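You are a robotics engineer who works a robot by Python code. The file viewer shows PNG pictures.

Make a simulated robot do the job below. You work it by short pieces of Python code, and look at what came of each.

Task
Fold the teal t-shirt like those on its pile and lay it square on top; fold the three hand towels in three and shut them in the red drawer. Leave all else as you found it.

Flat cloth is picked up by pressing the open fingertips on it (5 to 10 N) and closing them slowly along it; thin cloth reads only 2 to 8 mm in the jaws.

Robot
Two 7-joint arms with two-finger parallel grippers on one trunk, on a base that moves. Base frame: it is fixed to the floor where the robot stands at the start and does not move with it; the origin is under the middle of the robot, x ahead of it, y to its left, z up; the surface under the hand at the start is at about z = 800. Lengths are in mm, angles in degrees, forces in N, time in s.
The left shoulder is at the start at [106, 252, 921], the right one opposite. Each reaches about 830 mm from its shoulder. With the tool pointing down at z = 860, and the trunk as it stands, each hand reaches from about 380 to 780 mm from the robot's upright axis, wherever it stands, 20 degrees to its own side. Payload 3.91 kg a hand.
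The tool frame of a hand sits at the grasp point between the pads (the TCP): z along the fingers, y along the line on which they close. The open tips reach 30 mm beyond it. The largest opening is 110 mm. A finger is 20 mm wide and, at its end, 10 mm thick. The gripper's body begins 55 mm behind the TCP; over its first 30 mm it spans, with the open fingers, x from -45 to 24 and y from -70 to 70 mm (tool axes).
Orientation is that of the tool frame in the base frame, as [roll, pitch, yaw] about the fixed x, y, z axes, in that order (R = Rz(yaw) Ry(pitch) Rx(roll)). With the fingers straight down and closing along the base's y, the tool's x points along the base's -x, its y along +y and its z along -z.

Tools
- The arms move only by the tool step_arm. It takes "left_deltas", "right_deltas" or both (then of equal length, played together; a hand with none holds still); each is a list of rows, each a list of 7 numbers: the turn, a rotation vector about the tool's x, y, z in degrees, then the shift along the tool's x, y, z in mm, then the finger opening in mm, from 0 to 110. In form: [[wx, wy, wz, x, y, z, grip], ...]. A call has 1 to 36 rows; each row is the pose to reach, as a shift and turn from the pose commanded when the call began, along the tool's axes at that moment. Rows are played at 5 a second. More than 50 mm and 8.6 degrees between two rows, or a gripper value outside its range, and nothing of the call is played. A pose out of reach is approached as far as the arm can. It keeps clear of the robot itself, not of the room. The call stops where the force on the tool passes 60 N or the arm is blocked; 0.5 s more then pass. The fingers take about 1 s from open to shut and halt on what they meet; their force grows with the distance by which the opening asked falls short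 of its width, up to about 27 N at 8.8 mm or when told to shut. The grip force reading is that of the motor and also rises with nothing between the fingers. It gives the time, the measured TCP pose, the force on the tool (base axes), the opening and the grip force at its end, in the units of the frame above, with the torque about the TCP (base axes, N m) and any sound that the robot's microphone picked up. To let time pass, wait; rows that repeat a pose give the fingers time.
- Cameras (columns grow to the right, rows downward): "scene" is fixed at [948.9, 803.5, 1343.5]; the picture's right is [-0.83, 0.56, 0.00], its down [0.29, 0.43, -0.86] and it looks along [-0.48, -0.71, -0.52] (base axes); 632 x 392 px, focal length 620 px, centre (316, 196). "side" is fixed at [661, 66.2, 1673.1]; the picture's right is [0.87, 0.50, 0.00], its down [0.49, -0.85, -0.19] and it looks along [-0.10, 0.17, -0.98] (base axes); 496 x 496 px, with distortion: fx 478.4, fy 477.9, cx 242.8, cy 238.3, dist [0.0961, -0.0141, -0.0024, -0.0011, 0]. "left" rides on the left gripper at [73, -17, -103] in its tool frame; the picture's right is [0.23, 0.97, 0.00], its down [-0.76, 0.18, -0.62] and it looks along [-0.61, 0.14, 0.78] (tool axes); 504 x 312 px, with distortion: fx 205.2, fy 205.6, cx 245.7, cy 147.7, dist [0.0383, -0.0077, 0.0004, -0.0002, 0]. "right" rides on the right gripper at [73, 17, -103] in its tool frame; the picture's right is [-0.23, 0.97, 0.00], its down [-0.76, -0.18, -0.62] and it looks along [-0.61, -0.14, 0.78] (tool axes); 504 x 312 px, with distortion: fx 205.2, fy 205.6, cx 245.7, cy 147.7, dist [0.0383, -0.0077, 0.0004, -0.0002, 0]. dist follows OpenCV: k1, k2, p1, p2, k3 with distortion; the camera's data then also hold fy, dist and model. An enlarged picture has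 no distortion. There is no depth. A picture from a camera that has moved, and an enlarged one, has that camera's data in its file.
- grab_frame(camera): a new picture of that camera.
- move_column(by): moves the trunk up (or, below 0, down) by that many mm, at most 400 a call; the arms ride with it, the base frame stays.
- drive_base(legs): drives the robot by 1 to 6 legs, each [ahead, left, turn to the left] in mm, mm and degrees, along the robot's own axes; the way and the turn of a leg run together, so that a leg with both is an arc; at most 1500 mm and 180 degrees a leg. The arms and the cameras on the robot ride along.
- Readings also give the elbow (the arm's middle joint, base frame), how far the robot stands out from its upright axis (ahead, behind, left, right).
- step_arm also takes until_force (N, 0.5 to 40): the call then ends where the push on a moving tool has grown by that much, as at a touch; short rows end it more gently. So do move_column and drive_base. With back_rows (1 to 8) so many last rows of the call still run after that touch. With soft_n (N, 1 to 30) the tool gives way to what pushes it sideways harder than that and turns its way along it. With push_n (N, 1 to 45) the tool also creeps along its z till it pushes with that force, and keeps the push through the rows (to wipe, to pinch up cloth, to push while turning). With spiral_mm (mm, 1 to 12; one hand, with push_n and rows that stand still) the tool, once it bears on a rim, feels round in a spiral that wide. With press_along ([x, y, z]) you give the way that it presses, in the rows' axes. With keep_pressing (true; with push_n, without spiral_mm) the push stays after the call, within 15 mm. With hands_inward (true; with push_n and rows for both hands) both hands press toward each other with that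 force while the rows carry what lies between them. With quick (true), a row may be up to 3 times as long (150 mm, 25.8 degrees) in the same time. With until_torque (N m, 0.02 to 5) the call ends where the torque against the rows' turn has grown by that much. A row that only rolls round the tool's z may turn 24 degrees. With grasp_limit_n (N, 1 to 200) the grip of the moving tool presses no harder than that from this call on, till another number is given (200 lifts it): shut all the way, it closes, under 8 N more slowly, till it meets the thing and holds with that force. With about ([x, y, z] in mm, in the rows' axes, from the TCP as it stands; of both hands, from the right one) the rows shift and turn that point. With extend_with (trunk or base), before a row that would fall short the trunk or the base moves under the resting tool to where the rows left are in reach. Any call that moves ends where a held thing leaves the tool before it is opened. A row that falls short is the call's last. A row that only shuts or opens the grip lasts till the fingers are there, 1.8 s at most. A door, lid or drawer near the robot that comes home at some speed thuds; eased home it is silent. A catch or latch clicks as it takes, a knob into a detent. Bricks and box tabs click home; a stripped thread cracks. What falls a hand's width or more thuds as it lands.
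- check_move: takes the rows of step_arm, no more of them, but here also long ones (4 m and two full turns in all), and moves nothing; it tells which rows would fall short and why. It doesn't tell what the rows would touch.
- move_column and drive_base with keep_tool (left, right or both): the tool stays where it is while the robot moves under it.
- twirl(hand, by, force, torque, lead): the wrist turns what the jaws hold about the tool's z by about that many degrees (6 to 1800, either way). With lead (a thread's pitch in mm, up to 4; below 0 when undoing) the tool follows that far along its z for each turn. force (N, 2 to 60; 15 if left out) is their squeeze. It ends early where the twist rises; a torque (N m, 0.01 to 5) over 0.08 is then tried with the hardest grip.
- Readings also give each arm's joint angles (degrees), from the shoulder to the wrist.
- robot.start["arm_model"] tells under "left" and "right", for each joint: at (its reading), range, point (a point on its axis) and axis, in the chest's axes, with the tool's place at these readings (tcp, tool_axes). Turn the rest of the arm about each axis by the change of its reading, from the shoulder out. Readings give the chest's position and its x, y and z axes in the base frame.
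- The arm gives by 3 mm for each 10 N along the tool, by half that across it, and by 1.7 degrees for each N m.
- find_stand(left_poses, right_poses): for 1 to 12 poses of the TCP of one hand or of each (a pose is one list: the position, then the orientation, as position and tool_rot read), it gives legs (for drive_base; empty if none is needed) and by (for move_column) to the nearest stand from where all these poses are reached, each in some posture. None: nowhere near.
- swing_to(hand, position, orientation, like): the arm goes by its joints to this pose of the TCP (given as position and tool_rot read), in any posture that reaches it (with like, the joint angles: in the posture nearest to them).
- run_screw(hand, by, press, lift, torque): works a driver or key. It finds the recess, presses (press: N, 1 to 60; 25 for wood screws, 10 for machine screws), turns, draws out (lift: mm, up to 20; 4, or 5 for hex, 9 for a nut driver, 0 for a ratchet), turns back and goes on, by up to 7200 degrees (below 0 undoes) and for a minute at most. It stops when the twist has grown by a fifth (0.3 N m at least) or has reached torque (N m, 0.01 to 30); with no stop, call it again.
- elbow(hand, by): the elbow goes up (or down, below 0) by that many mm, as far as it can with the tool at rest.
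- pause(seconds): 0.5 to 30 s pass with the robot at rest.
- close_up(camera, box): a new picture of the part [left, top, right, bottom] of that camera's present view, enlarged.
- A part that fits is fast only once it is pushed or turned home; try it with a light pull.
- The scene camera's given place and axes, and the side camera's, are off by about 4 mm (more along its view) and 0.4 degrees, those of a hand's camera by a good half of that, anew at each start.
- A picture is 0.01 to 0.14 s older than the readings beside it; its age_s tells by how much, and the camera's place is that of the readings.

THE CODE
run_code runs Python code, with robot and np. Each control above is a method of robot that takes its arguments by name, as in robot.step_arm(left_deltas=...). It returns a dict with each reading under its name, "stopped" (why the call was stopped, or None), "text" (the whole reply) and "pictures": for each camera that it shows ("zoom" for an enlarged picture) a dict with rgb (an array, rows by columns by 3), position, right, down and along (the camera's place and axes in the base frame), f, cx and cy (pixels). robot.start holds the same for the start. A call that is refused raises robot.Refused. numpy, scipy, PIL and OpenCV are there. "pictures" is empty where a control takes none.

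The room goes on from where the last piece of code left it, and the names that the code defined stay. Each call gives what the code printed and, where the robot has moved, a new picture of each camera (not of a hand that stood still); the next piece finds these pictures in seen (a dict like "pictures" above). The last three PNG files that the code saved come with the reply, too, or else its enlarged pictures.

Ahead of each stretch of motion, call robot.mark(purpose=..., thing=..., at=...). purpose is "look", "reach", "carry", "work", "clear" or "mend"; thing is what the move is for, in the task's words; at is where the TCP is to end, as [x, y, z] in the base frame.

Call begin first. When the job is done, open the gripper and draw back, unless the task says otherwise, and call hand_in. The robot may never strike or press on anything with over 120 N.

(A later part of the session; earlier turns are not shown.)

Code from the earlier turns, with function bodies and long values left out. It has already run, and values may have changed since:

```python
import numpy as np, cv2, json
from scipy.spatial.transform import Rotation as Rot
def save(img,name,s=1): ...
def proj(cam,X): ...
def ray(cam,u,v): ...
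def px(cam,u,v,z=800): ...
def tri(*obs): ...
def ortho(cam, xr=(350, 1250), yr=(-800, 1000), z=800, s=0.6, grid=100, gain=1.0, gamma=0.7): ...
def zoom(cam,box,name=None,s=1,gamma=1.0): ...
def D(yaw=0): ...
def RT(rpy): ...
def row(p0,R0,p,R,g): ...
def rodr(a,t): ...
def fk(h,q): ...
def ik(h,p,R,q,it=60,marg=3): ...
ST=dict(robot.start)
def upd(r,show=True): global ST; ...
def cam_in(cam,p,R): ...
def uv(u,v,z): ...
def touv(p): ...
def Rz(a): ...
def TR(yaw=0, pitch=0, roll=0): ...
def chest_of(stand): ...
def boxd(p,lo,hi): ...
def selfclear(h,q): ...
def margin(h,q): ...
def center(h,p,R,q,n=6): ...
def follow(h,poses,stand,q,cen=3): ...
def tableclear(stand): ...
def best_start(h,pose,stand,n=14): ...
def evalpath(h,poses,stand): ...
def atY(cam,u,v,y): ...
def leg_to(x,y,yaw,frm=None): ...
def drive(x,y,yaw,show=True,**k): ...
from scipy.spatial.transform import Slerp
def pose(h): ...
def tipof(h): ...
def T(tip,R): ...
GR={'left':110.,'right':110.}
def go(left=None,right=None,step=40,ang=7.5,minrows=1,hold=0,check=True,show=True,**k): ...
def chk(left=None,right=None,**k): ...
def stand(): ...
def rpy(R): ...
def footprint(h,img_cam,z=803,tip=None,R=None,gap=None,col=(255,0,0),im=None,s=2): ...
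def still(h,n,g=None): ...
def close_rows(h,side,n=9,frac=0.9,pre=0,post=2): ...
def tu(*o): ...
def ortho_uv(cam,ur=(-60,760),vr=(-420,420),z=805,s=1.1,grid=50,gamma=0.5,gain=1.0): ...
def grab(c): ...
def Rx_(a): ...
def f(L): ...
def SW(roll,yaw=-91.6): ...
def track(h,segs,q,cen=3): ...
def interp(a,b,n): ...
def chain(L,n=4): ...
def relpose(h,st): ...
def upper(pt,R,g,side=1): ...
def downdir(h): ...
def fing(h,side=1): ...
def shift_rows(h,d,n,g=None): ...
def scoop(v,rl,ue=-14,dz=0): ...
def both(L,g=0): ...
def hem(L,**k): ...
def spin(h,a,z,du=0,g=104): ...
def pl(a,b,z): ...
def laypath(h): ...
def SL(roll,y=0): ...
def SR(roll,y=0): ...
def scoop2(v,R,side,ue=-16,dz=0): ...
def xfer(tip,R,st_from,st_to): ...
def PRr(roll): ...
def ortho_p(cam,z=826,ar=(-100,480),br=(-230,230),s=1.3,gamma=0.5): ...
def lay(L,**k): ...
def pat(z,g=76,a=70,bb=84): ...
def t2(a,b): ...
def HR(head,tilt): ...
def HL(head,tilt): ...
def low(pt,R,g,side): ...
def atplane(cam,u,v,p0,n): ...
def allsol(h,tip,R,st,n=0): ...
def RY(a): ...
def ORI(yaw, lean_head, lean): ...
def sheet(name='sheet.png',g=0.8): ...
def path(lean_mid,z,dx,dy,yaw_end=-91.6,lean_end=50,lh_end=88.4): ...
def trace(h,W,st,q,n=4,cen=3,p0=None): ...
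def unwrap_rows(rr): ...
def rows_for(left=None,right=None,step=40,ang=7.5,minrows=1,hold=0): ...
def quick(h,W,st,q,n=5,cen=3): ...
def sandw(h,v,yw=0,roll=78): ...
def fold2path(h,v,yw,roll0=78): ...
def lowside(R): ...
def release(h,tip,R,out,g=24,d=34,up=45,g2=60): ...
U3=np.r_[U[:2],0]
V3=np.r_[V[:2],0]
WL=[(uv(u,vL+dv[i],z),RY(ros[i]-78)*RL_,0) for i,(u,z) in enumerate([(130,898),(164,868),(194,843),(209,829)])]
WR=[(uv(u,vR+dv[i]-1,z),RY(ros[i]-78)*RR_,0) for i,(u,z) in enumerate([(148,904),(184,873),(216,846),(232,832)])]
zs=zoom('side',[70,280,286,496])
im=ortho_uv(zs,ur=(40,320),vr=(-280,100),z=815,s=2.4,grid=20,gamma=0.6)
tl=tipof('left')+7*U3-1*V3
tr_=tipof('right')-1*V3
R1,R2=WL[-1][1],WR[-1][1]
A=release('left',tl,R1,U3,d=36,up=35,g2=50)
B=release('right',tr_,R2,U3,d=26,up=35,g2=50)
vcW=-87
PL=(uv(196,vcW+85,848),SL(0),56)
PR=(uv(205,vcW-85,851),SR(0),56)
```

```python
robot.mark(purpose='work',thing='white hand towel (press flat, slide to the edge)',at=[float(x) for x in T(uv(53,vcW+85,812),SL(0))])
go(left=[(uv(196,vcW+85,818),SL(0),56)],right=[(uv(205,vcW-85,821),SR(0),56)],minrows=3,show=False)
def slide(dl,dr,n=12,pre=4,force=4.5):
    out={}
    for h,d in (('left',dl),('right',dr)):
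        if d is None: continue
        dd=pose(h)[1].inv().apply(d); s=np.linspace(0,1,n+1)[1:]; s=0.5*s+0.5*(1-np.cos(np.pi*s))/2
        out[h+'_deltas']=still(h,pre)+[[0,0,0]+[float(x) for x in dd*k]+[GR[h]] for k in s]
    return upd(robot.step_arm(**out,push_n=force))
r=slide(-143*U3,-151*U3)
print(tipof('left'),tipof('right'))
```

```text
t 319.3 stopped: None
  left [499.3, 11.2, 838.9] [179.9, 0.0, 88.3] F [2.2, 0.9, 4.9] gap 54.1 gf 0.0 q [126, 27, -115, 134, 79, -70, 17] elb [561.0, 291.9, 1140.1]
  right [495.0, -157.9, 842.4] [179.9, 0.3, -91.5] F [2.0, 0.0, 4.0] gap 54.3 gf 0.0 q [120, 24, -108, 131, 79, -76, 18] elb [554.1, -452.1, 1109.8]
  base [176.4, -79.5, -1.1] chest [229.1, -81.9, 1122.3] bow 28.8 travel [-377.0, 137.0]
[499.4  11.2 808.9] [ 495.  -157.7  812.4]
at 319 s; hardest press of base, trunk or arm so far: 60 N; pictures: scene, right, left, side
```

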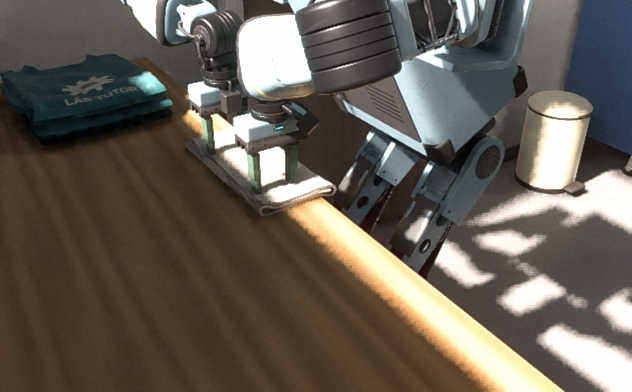

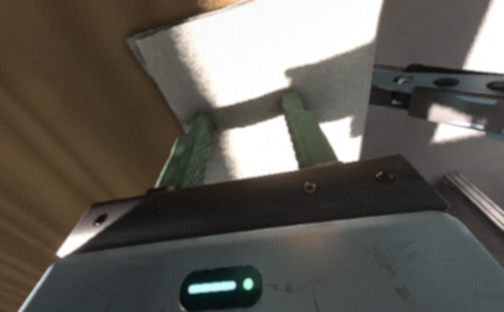

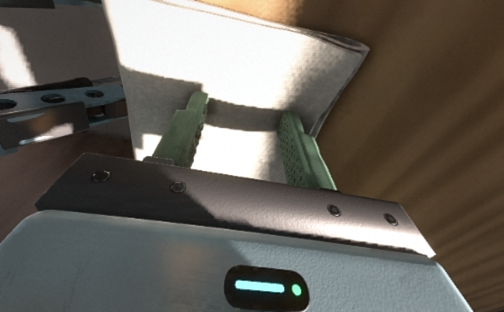

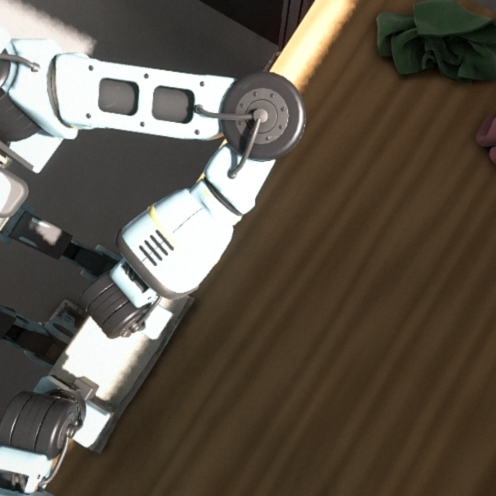

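```python
zg=zoom('side',[366,0,496,130],'zg.png',2,0.55)
zg2=zoom('side',[400,20,470,90],'zg2.png',2,0.5)
zp=zoom('side',[426,100,496,170],'zp.png',1,0.6)
```

```text
at 319 s; hardest press of base, trunk or arm so far: 60 N; pictures: zg.png, zg2.png, zp.png
```

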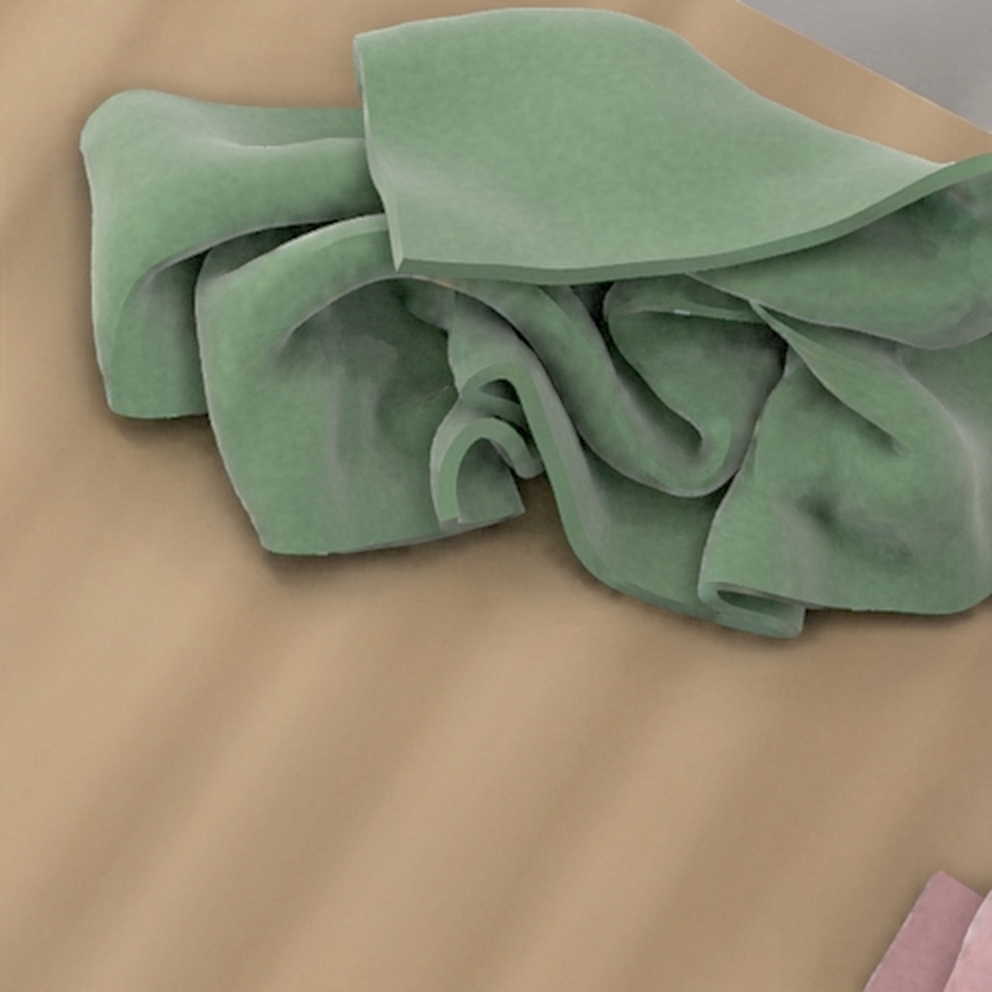

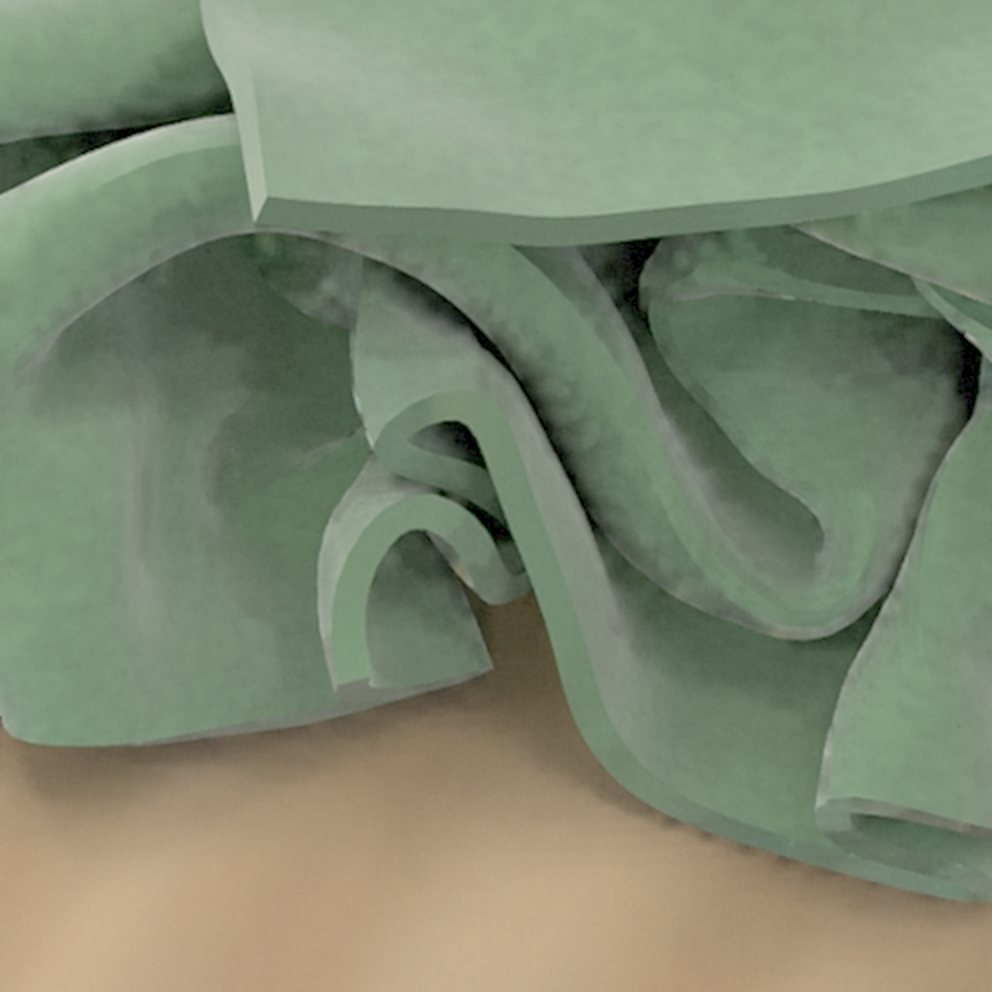

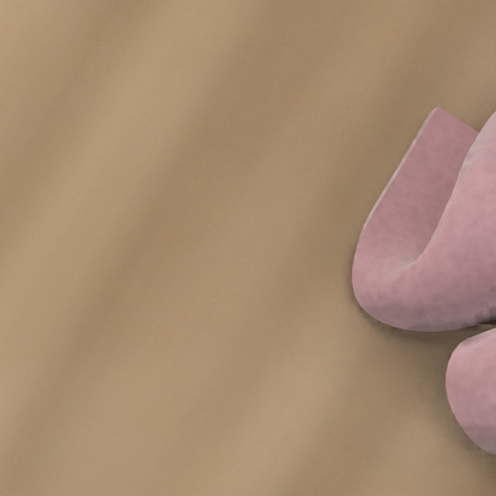

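```python
for z in (830,850,870): print(z,px(zg,400/2,263/2,z),px(zg,600/2,272/2,z),px(zg,370/2,170/2,z))
print(ST['stands out'])
Rg=HL(72,58)
for stn in [(200,430,-1.6),(250,430,-1.6),(176,400,-1.6)]:
    print(stn,tableclear(stn),allsol('right',[690,700,880],Rg,stn),allsol('right',[700,770,850],Rg,stn))
```

```text
830 [670.1 718.3 830. ] [714.3 741.  830. ] [652.2 737.8 830. ]
850 [669.9 702.8 850. ] [713. 725. 850.] [652.4 721.9 850. ]
870 [669.6 687.3 870. ] [711.8 709.  870. ] [652.6 705.9 870. ]
[450.0, 300.0, 450.0, 430.0]
(200, 430, -1.6) 249.47799743580612 [[131, -15, -127, 81, -1, -10, -150, 99], [101, -4, -91, 81, 53, -32, 113, 176], [102, -4, -92, 82, -127, 31, -66, 175], [117, -7, -109, 81, 48, -18, 139, 147]] [[96, -18, -89, 59, 59, -28, 100, 155], [97, -18, -90, 59, -120, 28, -80, 154]]
(250, 430, -1.6) 199.4974916837884 [[133, -15, -126, 92, 4, -19, -154, 92], [95, -3, -88, 92, 41, -40, 121, 181], [98, -3, -91, 92, -139, 38, -55, 179]] [[92, -16, -89, 71, 43, -34, 114, 162], [94, -16, -91, 71, -137, 33, -63, 161]]
(176, 400, -1.6) 272.63099103506755 [[129, -20, -128, 69, 5, -3, -155, 99], [102, -11, -91, 69, 62, -29, 104, 165], [103, -11, -92, 69, -117, 28, -75, 164], [123, -16, -119, 69, 62, -8, 137, 121]] []
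at 319 s; hardest press of base, trunk or arm so far: 60 N; pictures: none, as the robot has not moved
```

```python
def qk(h,W,stn,q,n=4):
    L=[(T(t,R),R) for t,R in W]
    w,mg,cl,qs=follow(h,chain(L,n),stn,np.array(q,float),3)
    cp,cR=chest_of(stn)
    return round(w),round(mg),round(cl),[np.round(x).astype(int).tolist() for x in (qs[min(n,len(qs)-1)],qs[-1])],np.round(cR@fk(h,qs[min(n,len(qs)-1)])[2][3]+cp)
Rg=HL(75,55)
for stn in [(176,480,-1.6),(176,520,-1.6),(220,520,-1.6),(200,480,15),(130,500,-1.6)]:
    s0=relpose('right',stn); s0=(s0[0]+[90,0,130],s0[1])
    print(stn,qk('right',[s0,([655,640,900],Rg),([677,730,845],Rg),([670,640,1000],HL(70,45)),([stn[0]+540,stn[1]-80,1320],TR(-10,35,30))],stn,ST['right_joint angles']))
```

```text
(176, 480, -1.6) (0, 21, 108, [[104, 15, -89, 101, 62, -36, 107], [146, 26, -62, 85, 91, -91, 65]], array([ 551.,  163., 1036.]))
(176, 520, -1.6) (0, 24, 110, [[104, 21, -89, 106, 65, -35, 104], [146, 26, -62, 85, 92, -91, 65]], array([ 542.,  165., 1038.]))
(220, 520, -1.6) (0, 24, 100, [[100, 22, -87, 115, 54, -40, 113], [145, 26, -61, 85, 91, -91, 65]], array([ 579.,  159., 1019.]))
(200, 480, 15) (0, 16, 95, [[96, 36, -82, 122, 44, -46, 125], [150, 46, -63, 99, 94, -99, 73]], array([ 630.,  158., 1010.]))
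(130, 500, -1.6) (0, 21, 115, [[106, 16, -90, 93, 76, -32, 92], [146, 26, -63, 85, 92, -90, 65]], array([ 507.,  175., 1048.]))
at 319 s; hardest press of base, trunk or arm so far: 60 N; pictures: none, as the robot has not moved
```

```python
stn=(176,470,-1.6);b=stand()
tr_,Rr=xfer([652,625,912],HL(76,55),stn,b);tl,Rl=xfer([500,715,985],SL(12),stn,b)
t0l,t0r=tipof('left'),tipof('right')
sl=Slerp([0,1],Rot.concatenate([pose('right')[1],Rr]))
WL=[(t0l+[3,0,35],SL(0),56),(t0l+[15,75,120],SL(5),60),(tl,Rl,70)]
WR=[(t0r+[3,0,35],SR(0),56),(t0r+[75,70,95],sl(0.4),45),(tr_,Rr,36)]
trace('left',WL,b,ST['left_joint angles']);trace('right',WR,b,ST['right_joint angles'])
chk(left=WL,right=WR)
```

```text
0 [123, 28, -113, 133, 78, -72, 15] clr 116 elb [ 555.  298. 1128.]
   4 [121, 31, -103, 134, 83, -80, 13] clr 103 elb [ 549.  311. 1122.]
   8 [130, 48, -94, 141, 93, -87, 2] clr 60 elb [ 492.  393. 1162.]
   9 [130, 52, -91, 141, 96, -90, -1] clr 56 elb [ 476.  410. 1162.]
  err 20 marg 3 clear 56
   0 [118, 25, -107, 130, 78, -77, 17] clr 115 elb [ 547. -454. 1106.]
   4 [119, 26, -101, 131, 84, -81, 16] clr 101 elb [ 546. -459. 1117.]
   8 [113, 30, -86, 115, 97, -71, 32] clr 159 elb [ 537. -477. 1092.]
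   12 [98, 15, -81, 102, 63, -43, 100] clr 191 elb [ 545. -396. 1006.]
  err 0 marg 13 clear 101
17 left hand would fall short: row 9, 10, 11, 12, 13, 14, 15, 16, 17 (row 9: joint 4 at its end (1 is at the shoulder); short by 8.0 mm and 1.0 degrees; the last pose is in reach with the trunk moved by -100.0 mm; with extend_with the robot looks for a place from which the rows are in reach)
at 319 s; hardest press of base, trunk or arm so far: 60 N; pictures: scene, side
```

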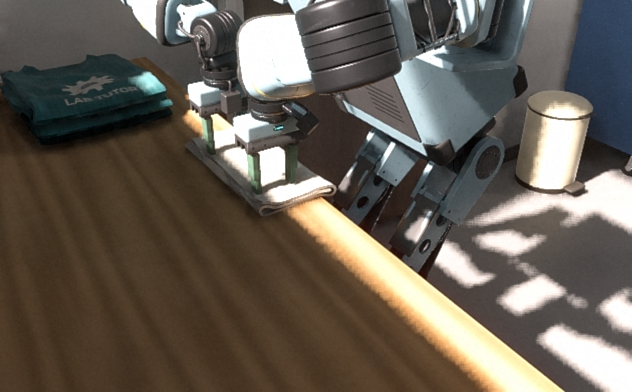

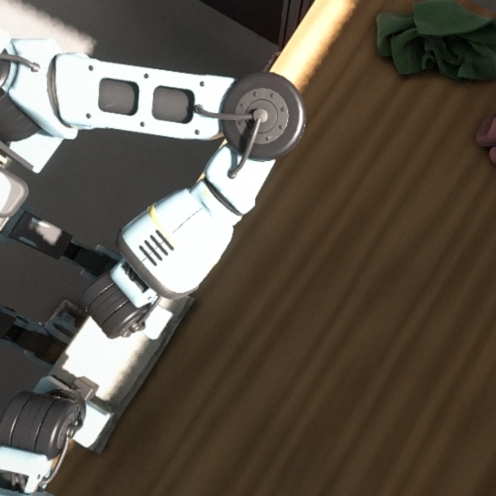

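```python
tl,Rl=xfer([570,720,1075],SL(0),stn,b)
WL=[(t0l+[5,0,35],SL(0),56),(t0l+[45,70,150],SL(-3),60),(tl,Rl,80)]
robot.mark(purpose='reach',thing='green hand towel (top corner)',at=[float(x) for x in T([652,625,912],HL(76,55))])
r=go(left=WL,right=WR,show=False)
r=drive(*stn)
```

```text
t 328.5 stopped: None
  left [573.0, 716.2, 1103.2] [-179.7, -0.2, 88.4] F [0.2, 0.2, -0.8] gap 78.2 gf 0.0 q [154, 59, -96, 122, 118, -101, -25] elb [431.1, 980.0, 1222.0]
  right [648.5, 596.4, 926.7] [125.0, -0.2, 165.8] F [-0.3, 0.0, -0.2] gap 35.4 gf 0.3 q [106, 15, -90, 103, 64, -36, 107] elb [557.9, 141.9, 1042.2]
  base [179.2, 462.6, -1.9] chest [230.6, 464.8, 1122.3] bow 28.8 travel [-377.0, 137.0]
at 329 s; hardest press of base, trunk or arm so far: 60 N; pictures: scene, right, left, side
```

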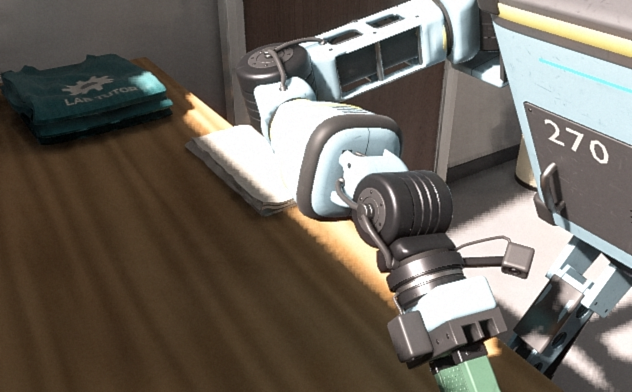

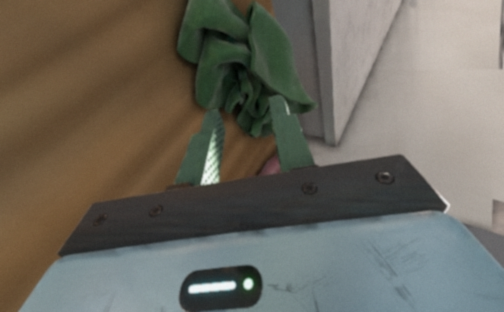

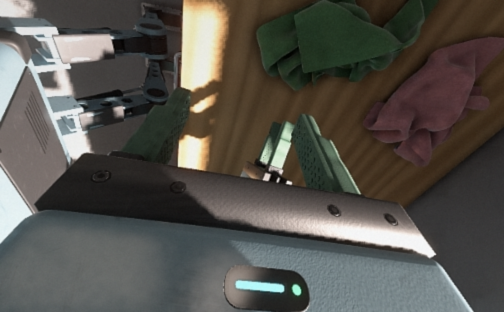

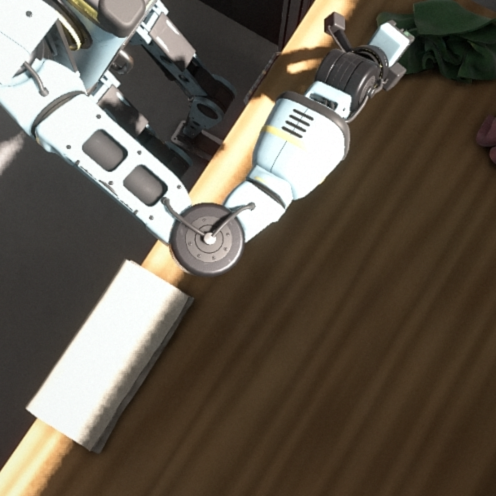

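```python
zr=zoom('right',[170,10,330,150],'zr.png',2,0.5)
zl=zoom('left',[250,0,410,100],'zl.png',2,0.5)
zpk=zoom('left',[344,25,504,175],'zpk.png',2,0.55)
white_ref=seen['side']
```

```text
at 329 s; hardest press of base, trunk or arm so far: 60 N; pictures: zr.png, zl.png, zpk.png
```

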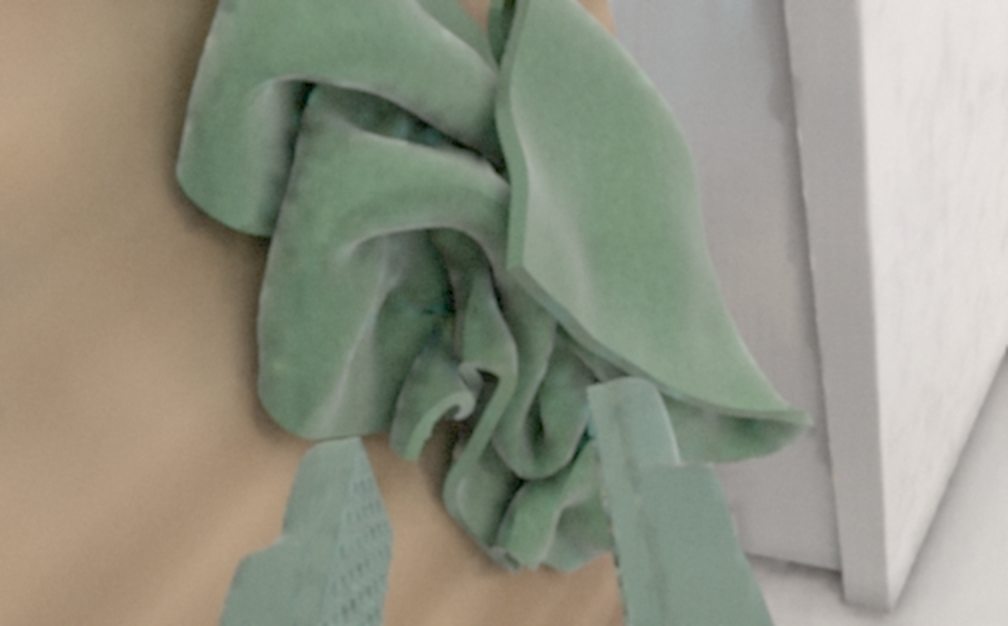

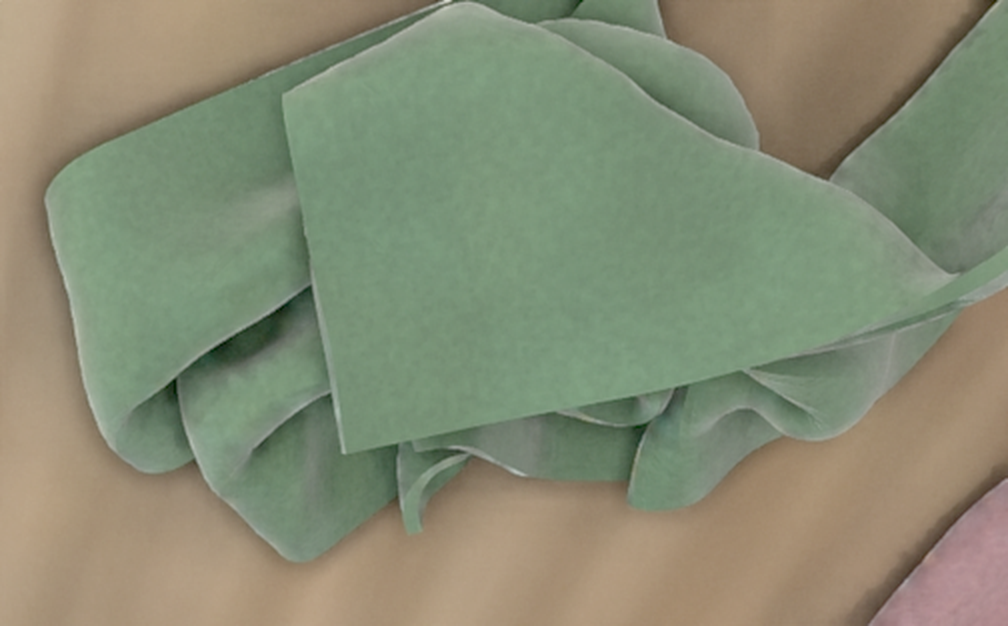

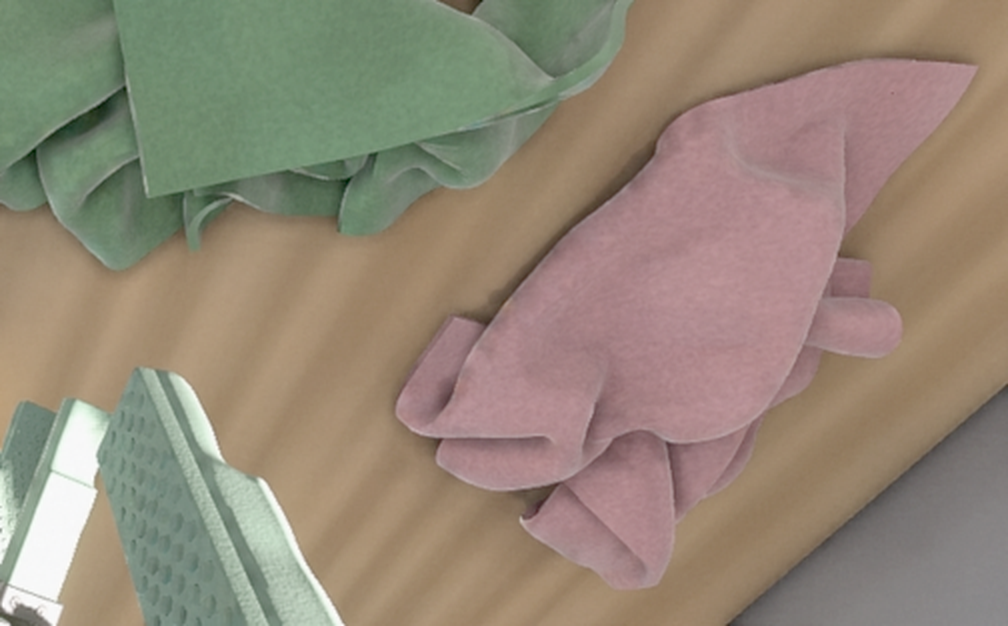

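```python
h2=lambda c,u,v:(c,u/2,v/2)
print('Ga',tri(h2(zr,518,268),h2(zl,344,453),h2(zg,402,263)))
print('Ga r-l',tri(h2(zr,518,268),h2(zl,344,453)),'r-s',tri(h2(zr,518,268),h2(zg,402,263)),'l-s',tri(h2(zl,344,453),h2(zg,402,263)))
def epi(cA,pA,cB,poly):
    # intersect ray A with polyline seen in B
    best=None
    for a,b in zip(poly[:-1],poly[1:]):
        for t in np.linspace(0,1,21):
            q=np.array(a)*(1-t)+np.array(b)*t
            X,e=tri(h2(cA,*pA),h2(cB,*q))
            if best is None or e[0]<best[1]: best=(X,e[0])
    return best
Pl=[(344,453),(450,433),(560,408),(680,385),(800,355),(940,295)]
Ql=[(344,453),(330,390),(312,285),(300,200),(283,95)]
for p in [(560,315),(620,365),(700,400),(800,412)]: print('P',epi(zr,p,zl,Pl))
for p in [(520,215),(518,170),(505,110),(512,40)]: print('Q',epi(zr,p,zl,Ql))
print('ridge',tri(h2(zr,352,245),h2(zl,250,452),h2(zg,290,330)), tri(h2(zr,450,228),h2(zg,385,275)))
print('ridge back',tri(h2(zr,505,183),h2(zg,380,215)))
print('arch',tri(h2(zr,412,458),h2(zl,414,532),h2(zg,448,522)))
```

```text
Ga (array([672.2, 694.9, 863.8]), [1.4, 1.8, 2.9])
Ga r-l (array([673.6, 696.1, 864.2]), [0.0, 0.0]) r-s (array([669.8, 689.8, 868.6]), [1.0, 1.0]) l-s (array([672.2, 695. , 861.7]), [2.2, 2.2])
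P (array([693.5, 704.4, 864.3]), 0.1)
P (array([722. , 718.5, 866.7]), 0.1)
P (array([748.4, 734.7, 878.5]), 0.1)
P (array([777.4, 762.7, 895.7]), 0.1)
Q (array([666.9, 706.9, 861.3]), 0.0)
Q (array([661.6, 717. , 857.1]), 0.0)
Q (array([654.5, 731.7, 847.6]), 0.1)
Q (array([646. , 748.9, 843.2]), 0.1)
ridge (array([656. , 682.7, 833.9]), [2.3, 1.5, 2.4]) (array([668.3, 705. , 840.6]), [0.2, 0.2])
ridge back (array([659.4, 706.3, 859.4]), [1.4, 1.4])
arch (array([713.8, 666.8, 826.2]), [2.0, 1.9, 3.5])
at 329 s; hardest press of base, trunk or arm so far: 60 N; pictures: none, as the robot has not moved
```

```python
Ga=np.array([673,695,864.]);Rg=HL(72,74);dh=np.array([np.cos(np.radians(72)),np.sin(np.radians(72)),0]);s=lowside(Rg);print(s)
W=[low(Ga-dh*24+[0,0,-7],Rg,28,s)]
W2=W+[low(Ga+dh*9+[0,0,-8],Rg,28,s),low(Ga+dh*12+[0,0,6],Rg,22,s),low(Ga+dh*30+[0,0,6],Rg,20,s)]
trace('right',W2,stand(),ST['right_joint angles']);chk(right=W2)
r=go(right=W,step=25)
zr=zoom('right',[190,30,310,160],'zr.png',2,0.5)
```

```text
-1
   0 [104, 15, -88, 102, 64, -37, 105] clr 186 elb [ 553.  142. 1038.]
   4 [83, 8, -80, 92, 41, -21, 104] clr 197 elb [508. 181. 925.]
   8 [83, 2, -79, 84, 44, -20, 99] clr 190 elb [510. 215. 926.]
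   12 [82, 2, -77, 85, 46, -23, 97] clr 189 elb [509. 218. 925.]
   16 [83, -1, -77, 81, 47, -22, 95] clr 184 elb [510. 236. 928.]
  err 0 marg 22 clear 184
5 every row is in reach
t 329.7 stopped: None
  left [573.4, 716.9, 1102.9] [-179.7, -0.2, 88.3] F [0.1, 0.4, -0.7] gap 78.2 gf 0.1 q [154, 59, -96, 122, 118, -101, -25] elb [431.0, 979.8, 1222.8]
  right [658.4, 648.8, 878.7] [105.9, -0.1, 162.0] F [-0.3, 0.3, -0.4] gap 27.4 gf 0.1 q [85, 9, -83, 93, 37, -20, 111] elb [517.9, 178.0, 932.2]
  base [179.2, 462.8, -1.9] chest [230.8, 465.6, 1122.3] bow 28.8 travel [-377.0, 137.0]
at 330 s; hardest press of base, trunk or arm so far: 60 N; pictures: scene, right, side, zr.png
```

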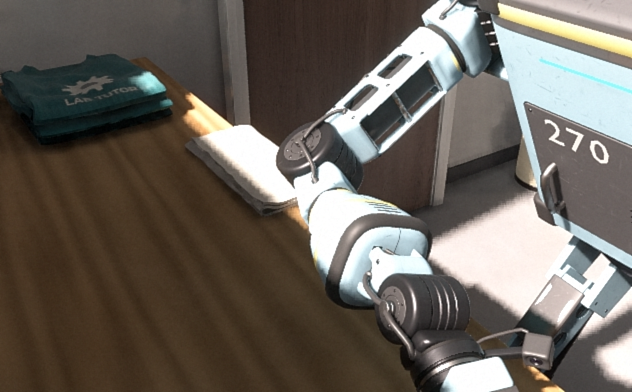

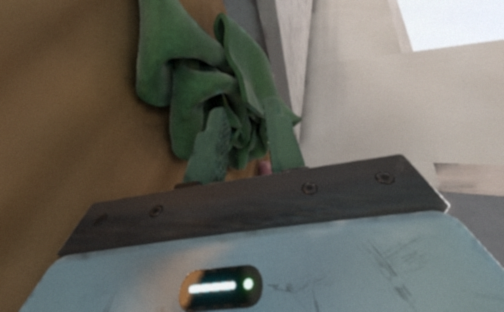

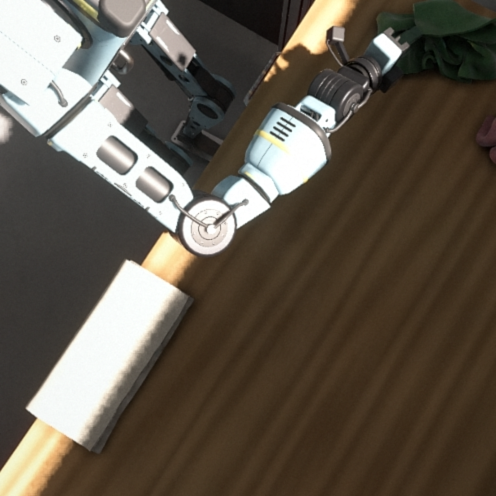

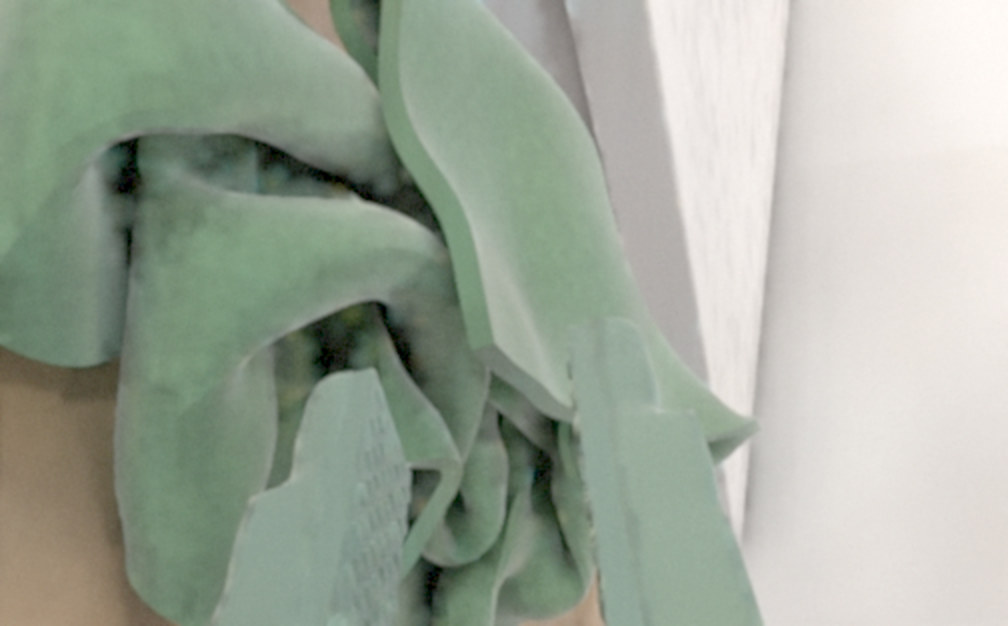

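```python
print(tri(h2(zr,492,346),h2(zl,344,453)),tri(h2(zr,492,346),h2(zg,404,260)),tri(h2(zr,472,354),h2(zg,398,270)))
print(proj(zr,[673.6,696.1,864.2])*2,proj(zr,[669.8,689.8,868.6])*2)
print('low finger tip centre',fing('right',-1),proj(zr,fing('right',-1))*2, 'corners',[proj(zr,fing('right',-1)+pose('right')[1].apply([k,0,0]))*2 for k in (-10,10)])
print('ridge',tri(h2(zr,380,302),h2(zg,385,275)),tri(h2(zr,250,362),h2(zg,290,330)),tri(h2(zr,437,235),h2(zg,380,215)))
```

```text
(array([673.9, 695.9, 865.5]), [0.9, 0.9]) (array([670. , 690.4, 868. ]), [0.3, 0.3]) (array([670.1, 689.4, 864.9]), [0.1, 0.1])
[481.80924692 339.48381694] [493.18273067 349.71006952]
low finger tip centre [666.11831397 672.63756162 857.32416413] [396.86260102 422.55912164] corners [array([414.50288039, 475.93868396]), array([377.75946976, 364.7529631 ])]
ridge (array([668.1, 701.3, 846.1]), [0.2, 0.2]) (array([655.3, 679.9, 836.6]), [2.7, 2.7]) (array([659.6, 705.8, 858.7]), [0.5, 0.5])
at 330 s; hardest press of base, trunk or arm so far: 60 N; pictures: none, as the robot has not moved
```

```python
Ga=np.array([672.5,693.5,864.])
W=[low(Ga+dh*7+[0,0,-6],Rg,26,s),low(Ga+dh*11+[0,0,6],Rg,22,s),low(Ga+dh*31+[0,0,7],Rg,20,s)]
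robot.mark(purpose='reach',thing='green hand towel (top corner)',at=[float(x) for x in T(W[-1][0],Rg)])
r=go(right=W,step=8,show=False)
zr2=zoom('right',[190,30,310,160],'zr.png',1.5,0.5)
zl2=zoom('left',[250,0,410,100],'zl.png',1.5,0.5)
```

```text
at 332 s; hardest press of base, trunk or arm so far: 60 N; pictures: scene, right, side, zr.png, zl.png
```

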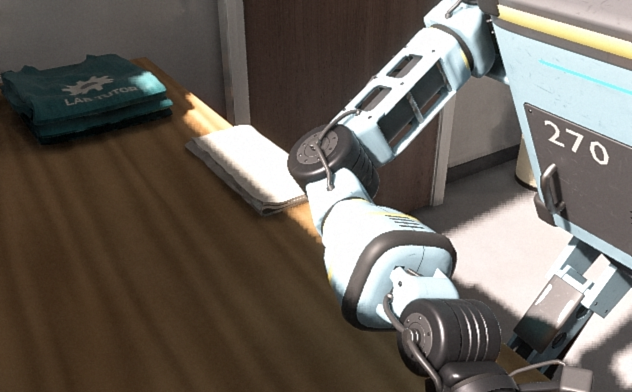

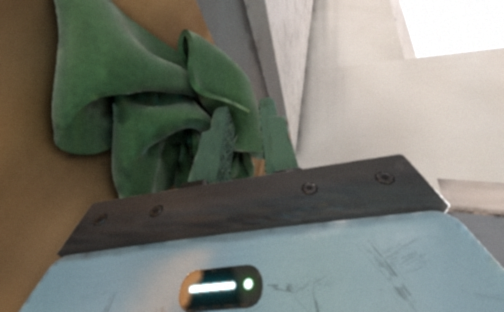

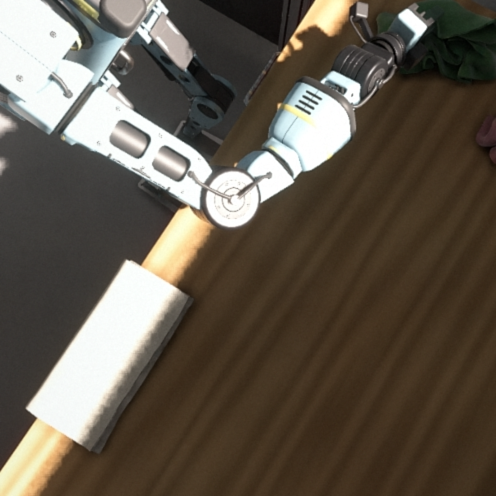

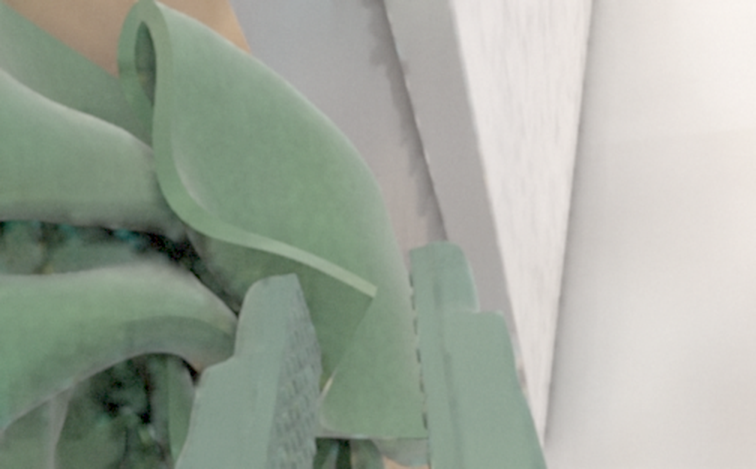

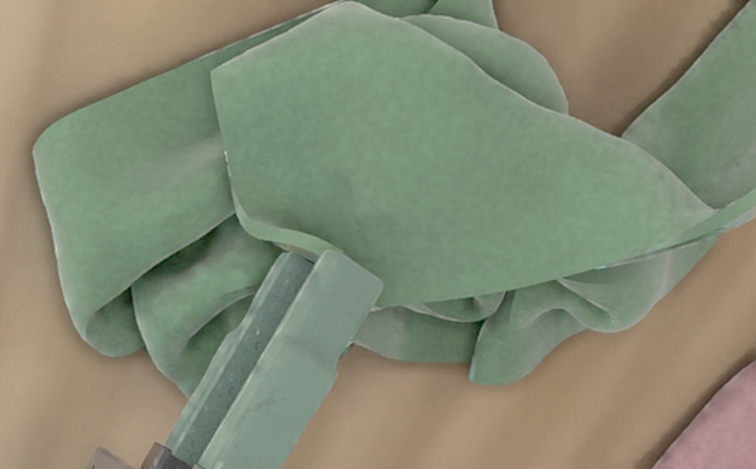

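```python
f0=fing('right',-1);R2=HL(72,46);ax=R2.apply([0,0,1])
W=[low(f0,HL(72,62),32,s),low(f0+ax*2,R2,30,s),low(f0+ax*9,R2,22,s),(upper(f0+ax*9,R2,6,s),R2,0)]
r=go(right=W,step=12,hold=3)
zr2=zoom('right',[190,30,310,160],'zr.png',1.5,0.5)
zl2=zoom('left',[250,0,410,100],'zl.png',1.5,0.5)
```

```text
t 333.7 stopped: None
  left [573.4, 717.0, 1102.9] [-179.7, -0.2, 88.4] F [0.2, 0.2, -0.6] gap 78.2 gf 0.0 q [154, 59, -96, 122, 118, -101, -25] elb [430.9, 980.1, 1222.0]
  right [678.4, 710.3, 886.5] [133.4, -0.1, 161.9] F [-0.1, 0.0, -0.2] gap 0.0 gf 18.5 q [107, -9, -93, 74, 69, -40, 104] elb [559.8, 280.8, 1044.9]
  base [179.2, 462.8, -1.9] chest [231.1, 465.4, 1121.8] bow 28.9 travel [-377.0, 137.0]
at 334 s; hardest press of base, trunk or arm so far: 60 N; pictures: scene, right, side, zr.png, zl.png
```

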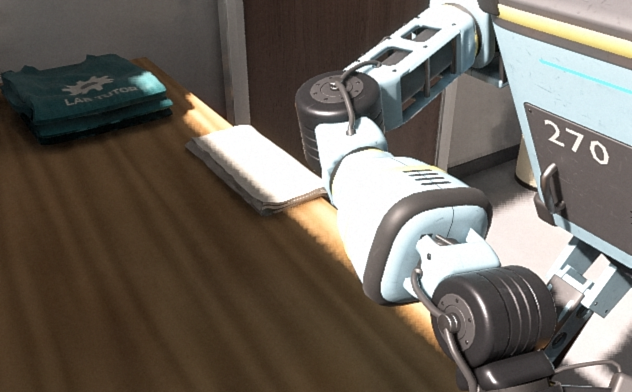

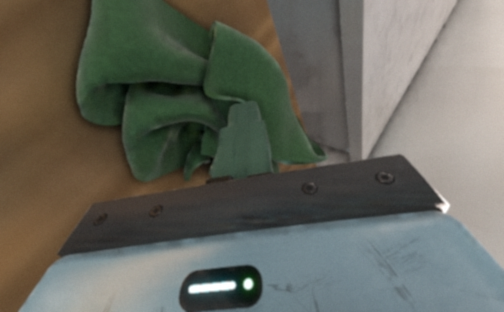

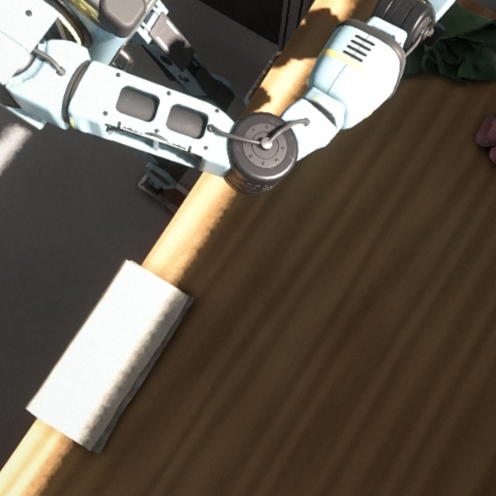

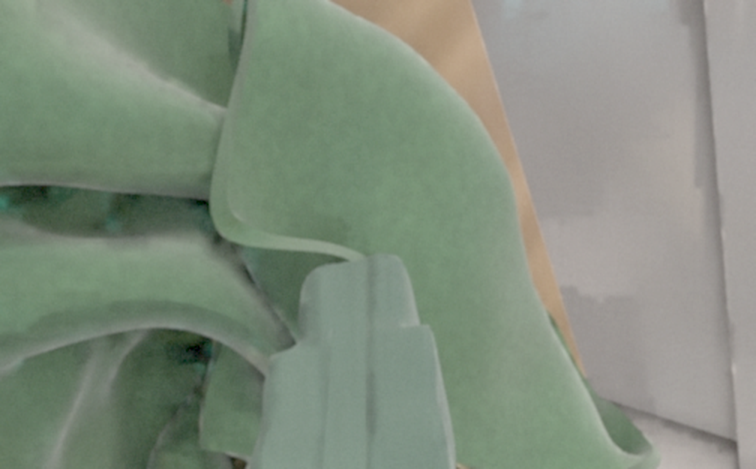

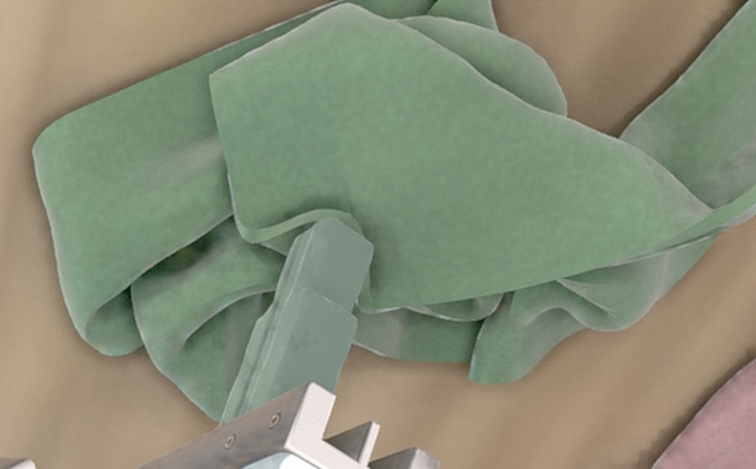

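```python
t0=tipof('right');R2=HL(72,46)
robot.mark(purpose='mend',thing='green hand towel (top corner)',at=[float(x) for x in T(t0-dh*36+[0,0,8],R2)])
r=go(right=[(t0-dh*18+[0,0,1],R2,0),(t0-dh*40+[0,0,10],R2,26)],step=10,hold=2)
zr2=zoom('right',[190,30,310,160],'zr.png',2,0.5)
zl2=zoom('left',[280,25,370,90],'zl.png',2,0.5)
```

```text
t 335.2 stopped: None
  left [573.5, 717.1, 1102.8] [-179.7, -0.2, 88.4] F [0.2, 0.2, -0.7] gap 78.2 gf 0.0 q [154, 59, -96, 122, 118, -101, -25] elb [430.9, 980.1, 1222.0]
  right [666.1, 673.1, 896.8] [134.4, 0.1, 161.8] F [-0.1, 0.3, -0.3] gap 26.0 gf 0.1 q [108, -2, -92, 85, 66, -43, 109] elb [567.0, 241.0, 1050.0]
  base [179.2, 462.8, -1.9] chest [231.1, 465.4, 1121.8] bow 28.9 travel [-377.0, 137.0]
at 335 s; hardest press of base, trunk or arm so far: 60 N; pictures: scene, right, side, zr.png, zl.png
```

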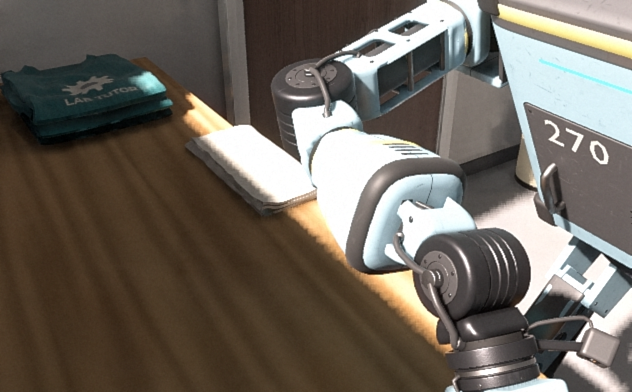

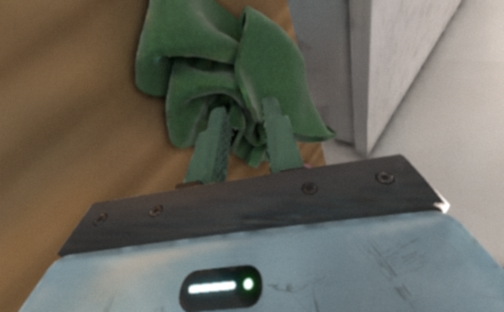

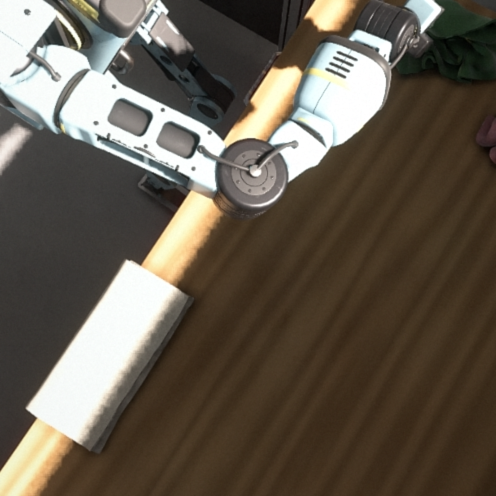

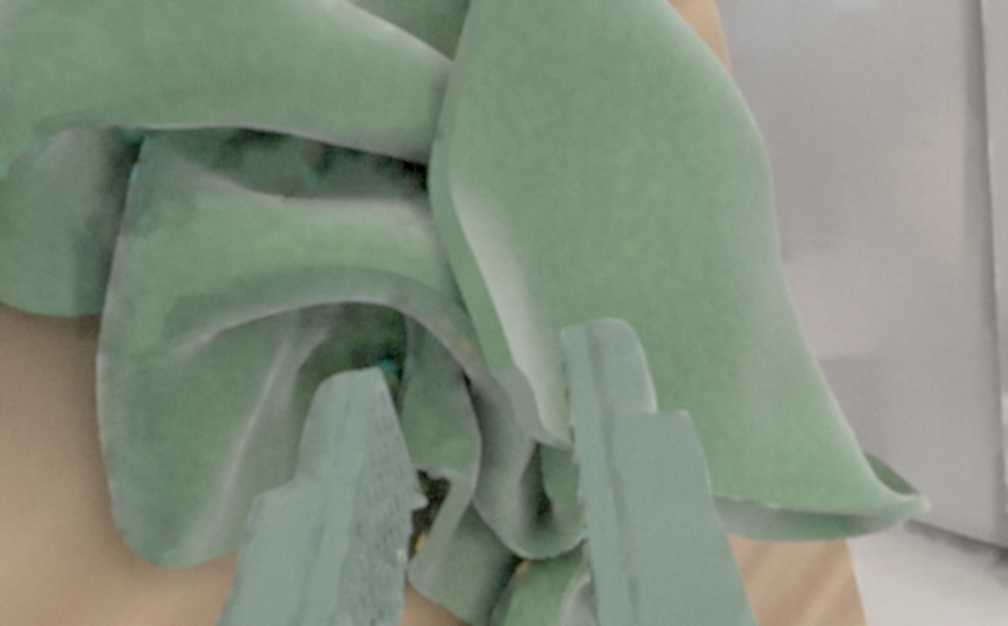

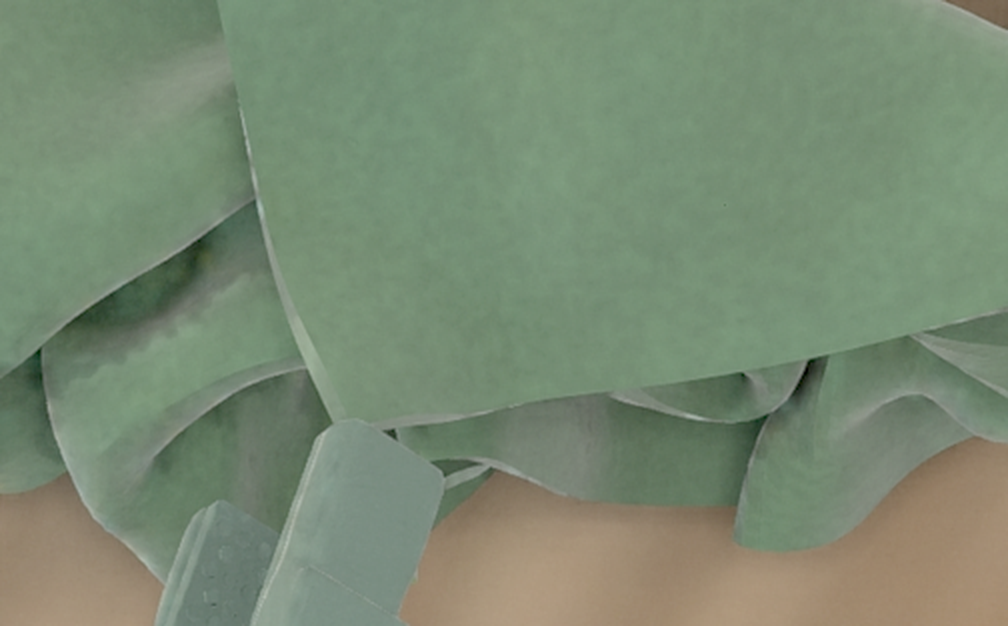

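```python
Rg=HL(98,72);d2=np.array([np.cos(np.radians(98)),np.sin(np.radians(98)),0])
F=np.array([691.5,731,853.])
W=[low(F-d2*52+[-8,0,12],HL(88,62),30,s),low(F-d2*40+[0,0,4],Rg,30,s),low(F-d2*22+[0,0,2],Rg,30,s),low(F,Rg,28,s)]
trace('right',W,stand(),ST['right_joint angles'])
robot.mark(purpose='reach',thing='green hand towel (top corner)',at=[float(x) for x in T(W[-1][0],Rg)])
r=go(right=W,step=10)
zr2=zoom('right',[190,30,310,160],'zr.png',2,0.5)
zl2=zoom('left',[280,25,370,90],'zl.png',2,0.5)
```

```text
0 [106, -2, -91, 83, 65, -44, 107] clr 171 elb [ 560.  242. 1045.]
   4 [94, 2, -79, 74, 95, -36, 53] clr 189 elb [541. 219. 982.]
   8 [86, -5, -66, 57, 113, -49, 19] clr 180 elb [521. 258. 950.]
   12 [87, -8, -69, 53, 116, -47, 17] clr 176 elb [522. 273. 957.]
   16 [89, -11, -72, 49, 120, -45, 14] clr 171 elb [522. 293. 967.]
  err 0 marg 12 clear 171
t 337.4 stopped: None
  left [573.4, 717.1, 1102.8] [-179.7, -0.2, 88.4] F [0.8, 0.2, -0.4] gap 78.2 gf 0.1 q [154, 59, -96, 122, 118, -101, -25] elb [430.9, 980.2, 1223.1]
  right [693.8, 707.2, 876.0] [107.8, -0.2, -171.9] F [-0.1, 0.0, 0.0] gap 29.0 gf 0.0 q [87, -10, -68, 52, 114, -46, 18] elb [522.1, 291.1, 953.9]
  base [179.2, 462.8, -1.9] chest [230.8, 465.6, 1122.8] bow 28.8 travel [-377.0, 137.0]
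at 338 s; hardest press of base, trunk or arm so far: 60 N; pictures: scene, right, side, zr.png, zl.png
```

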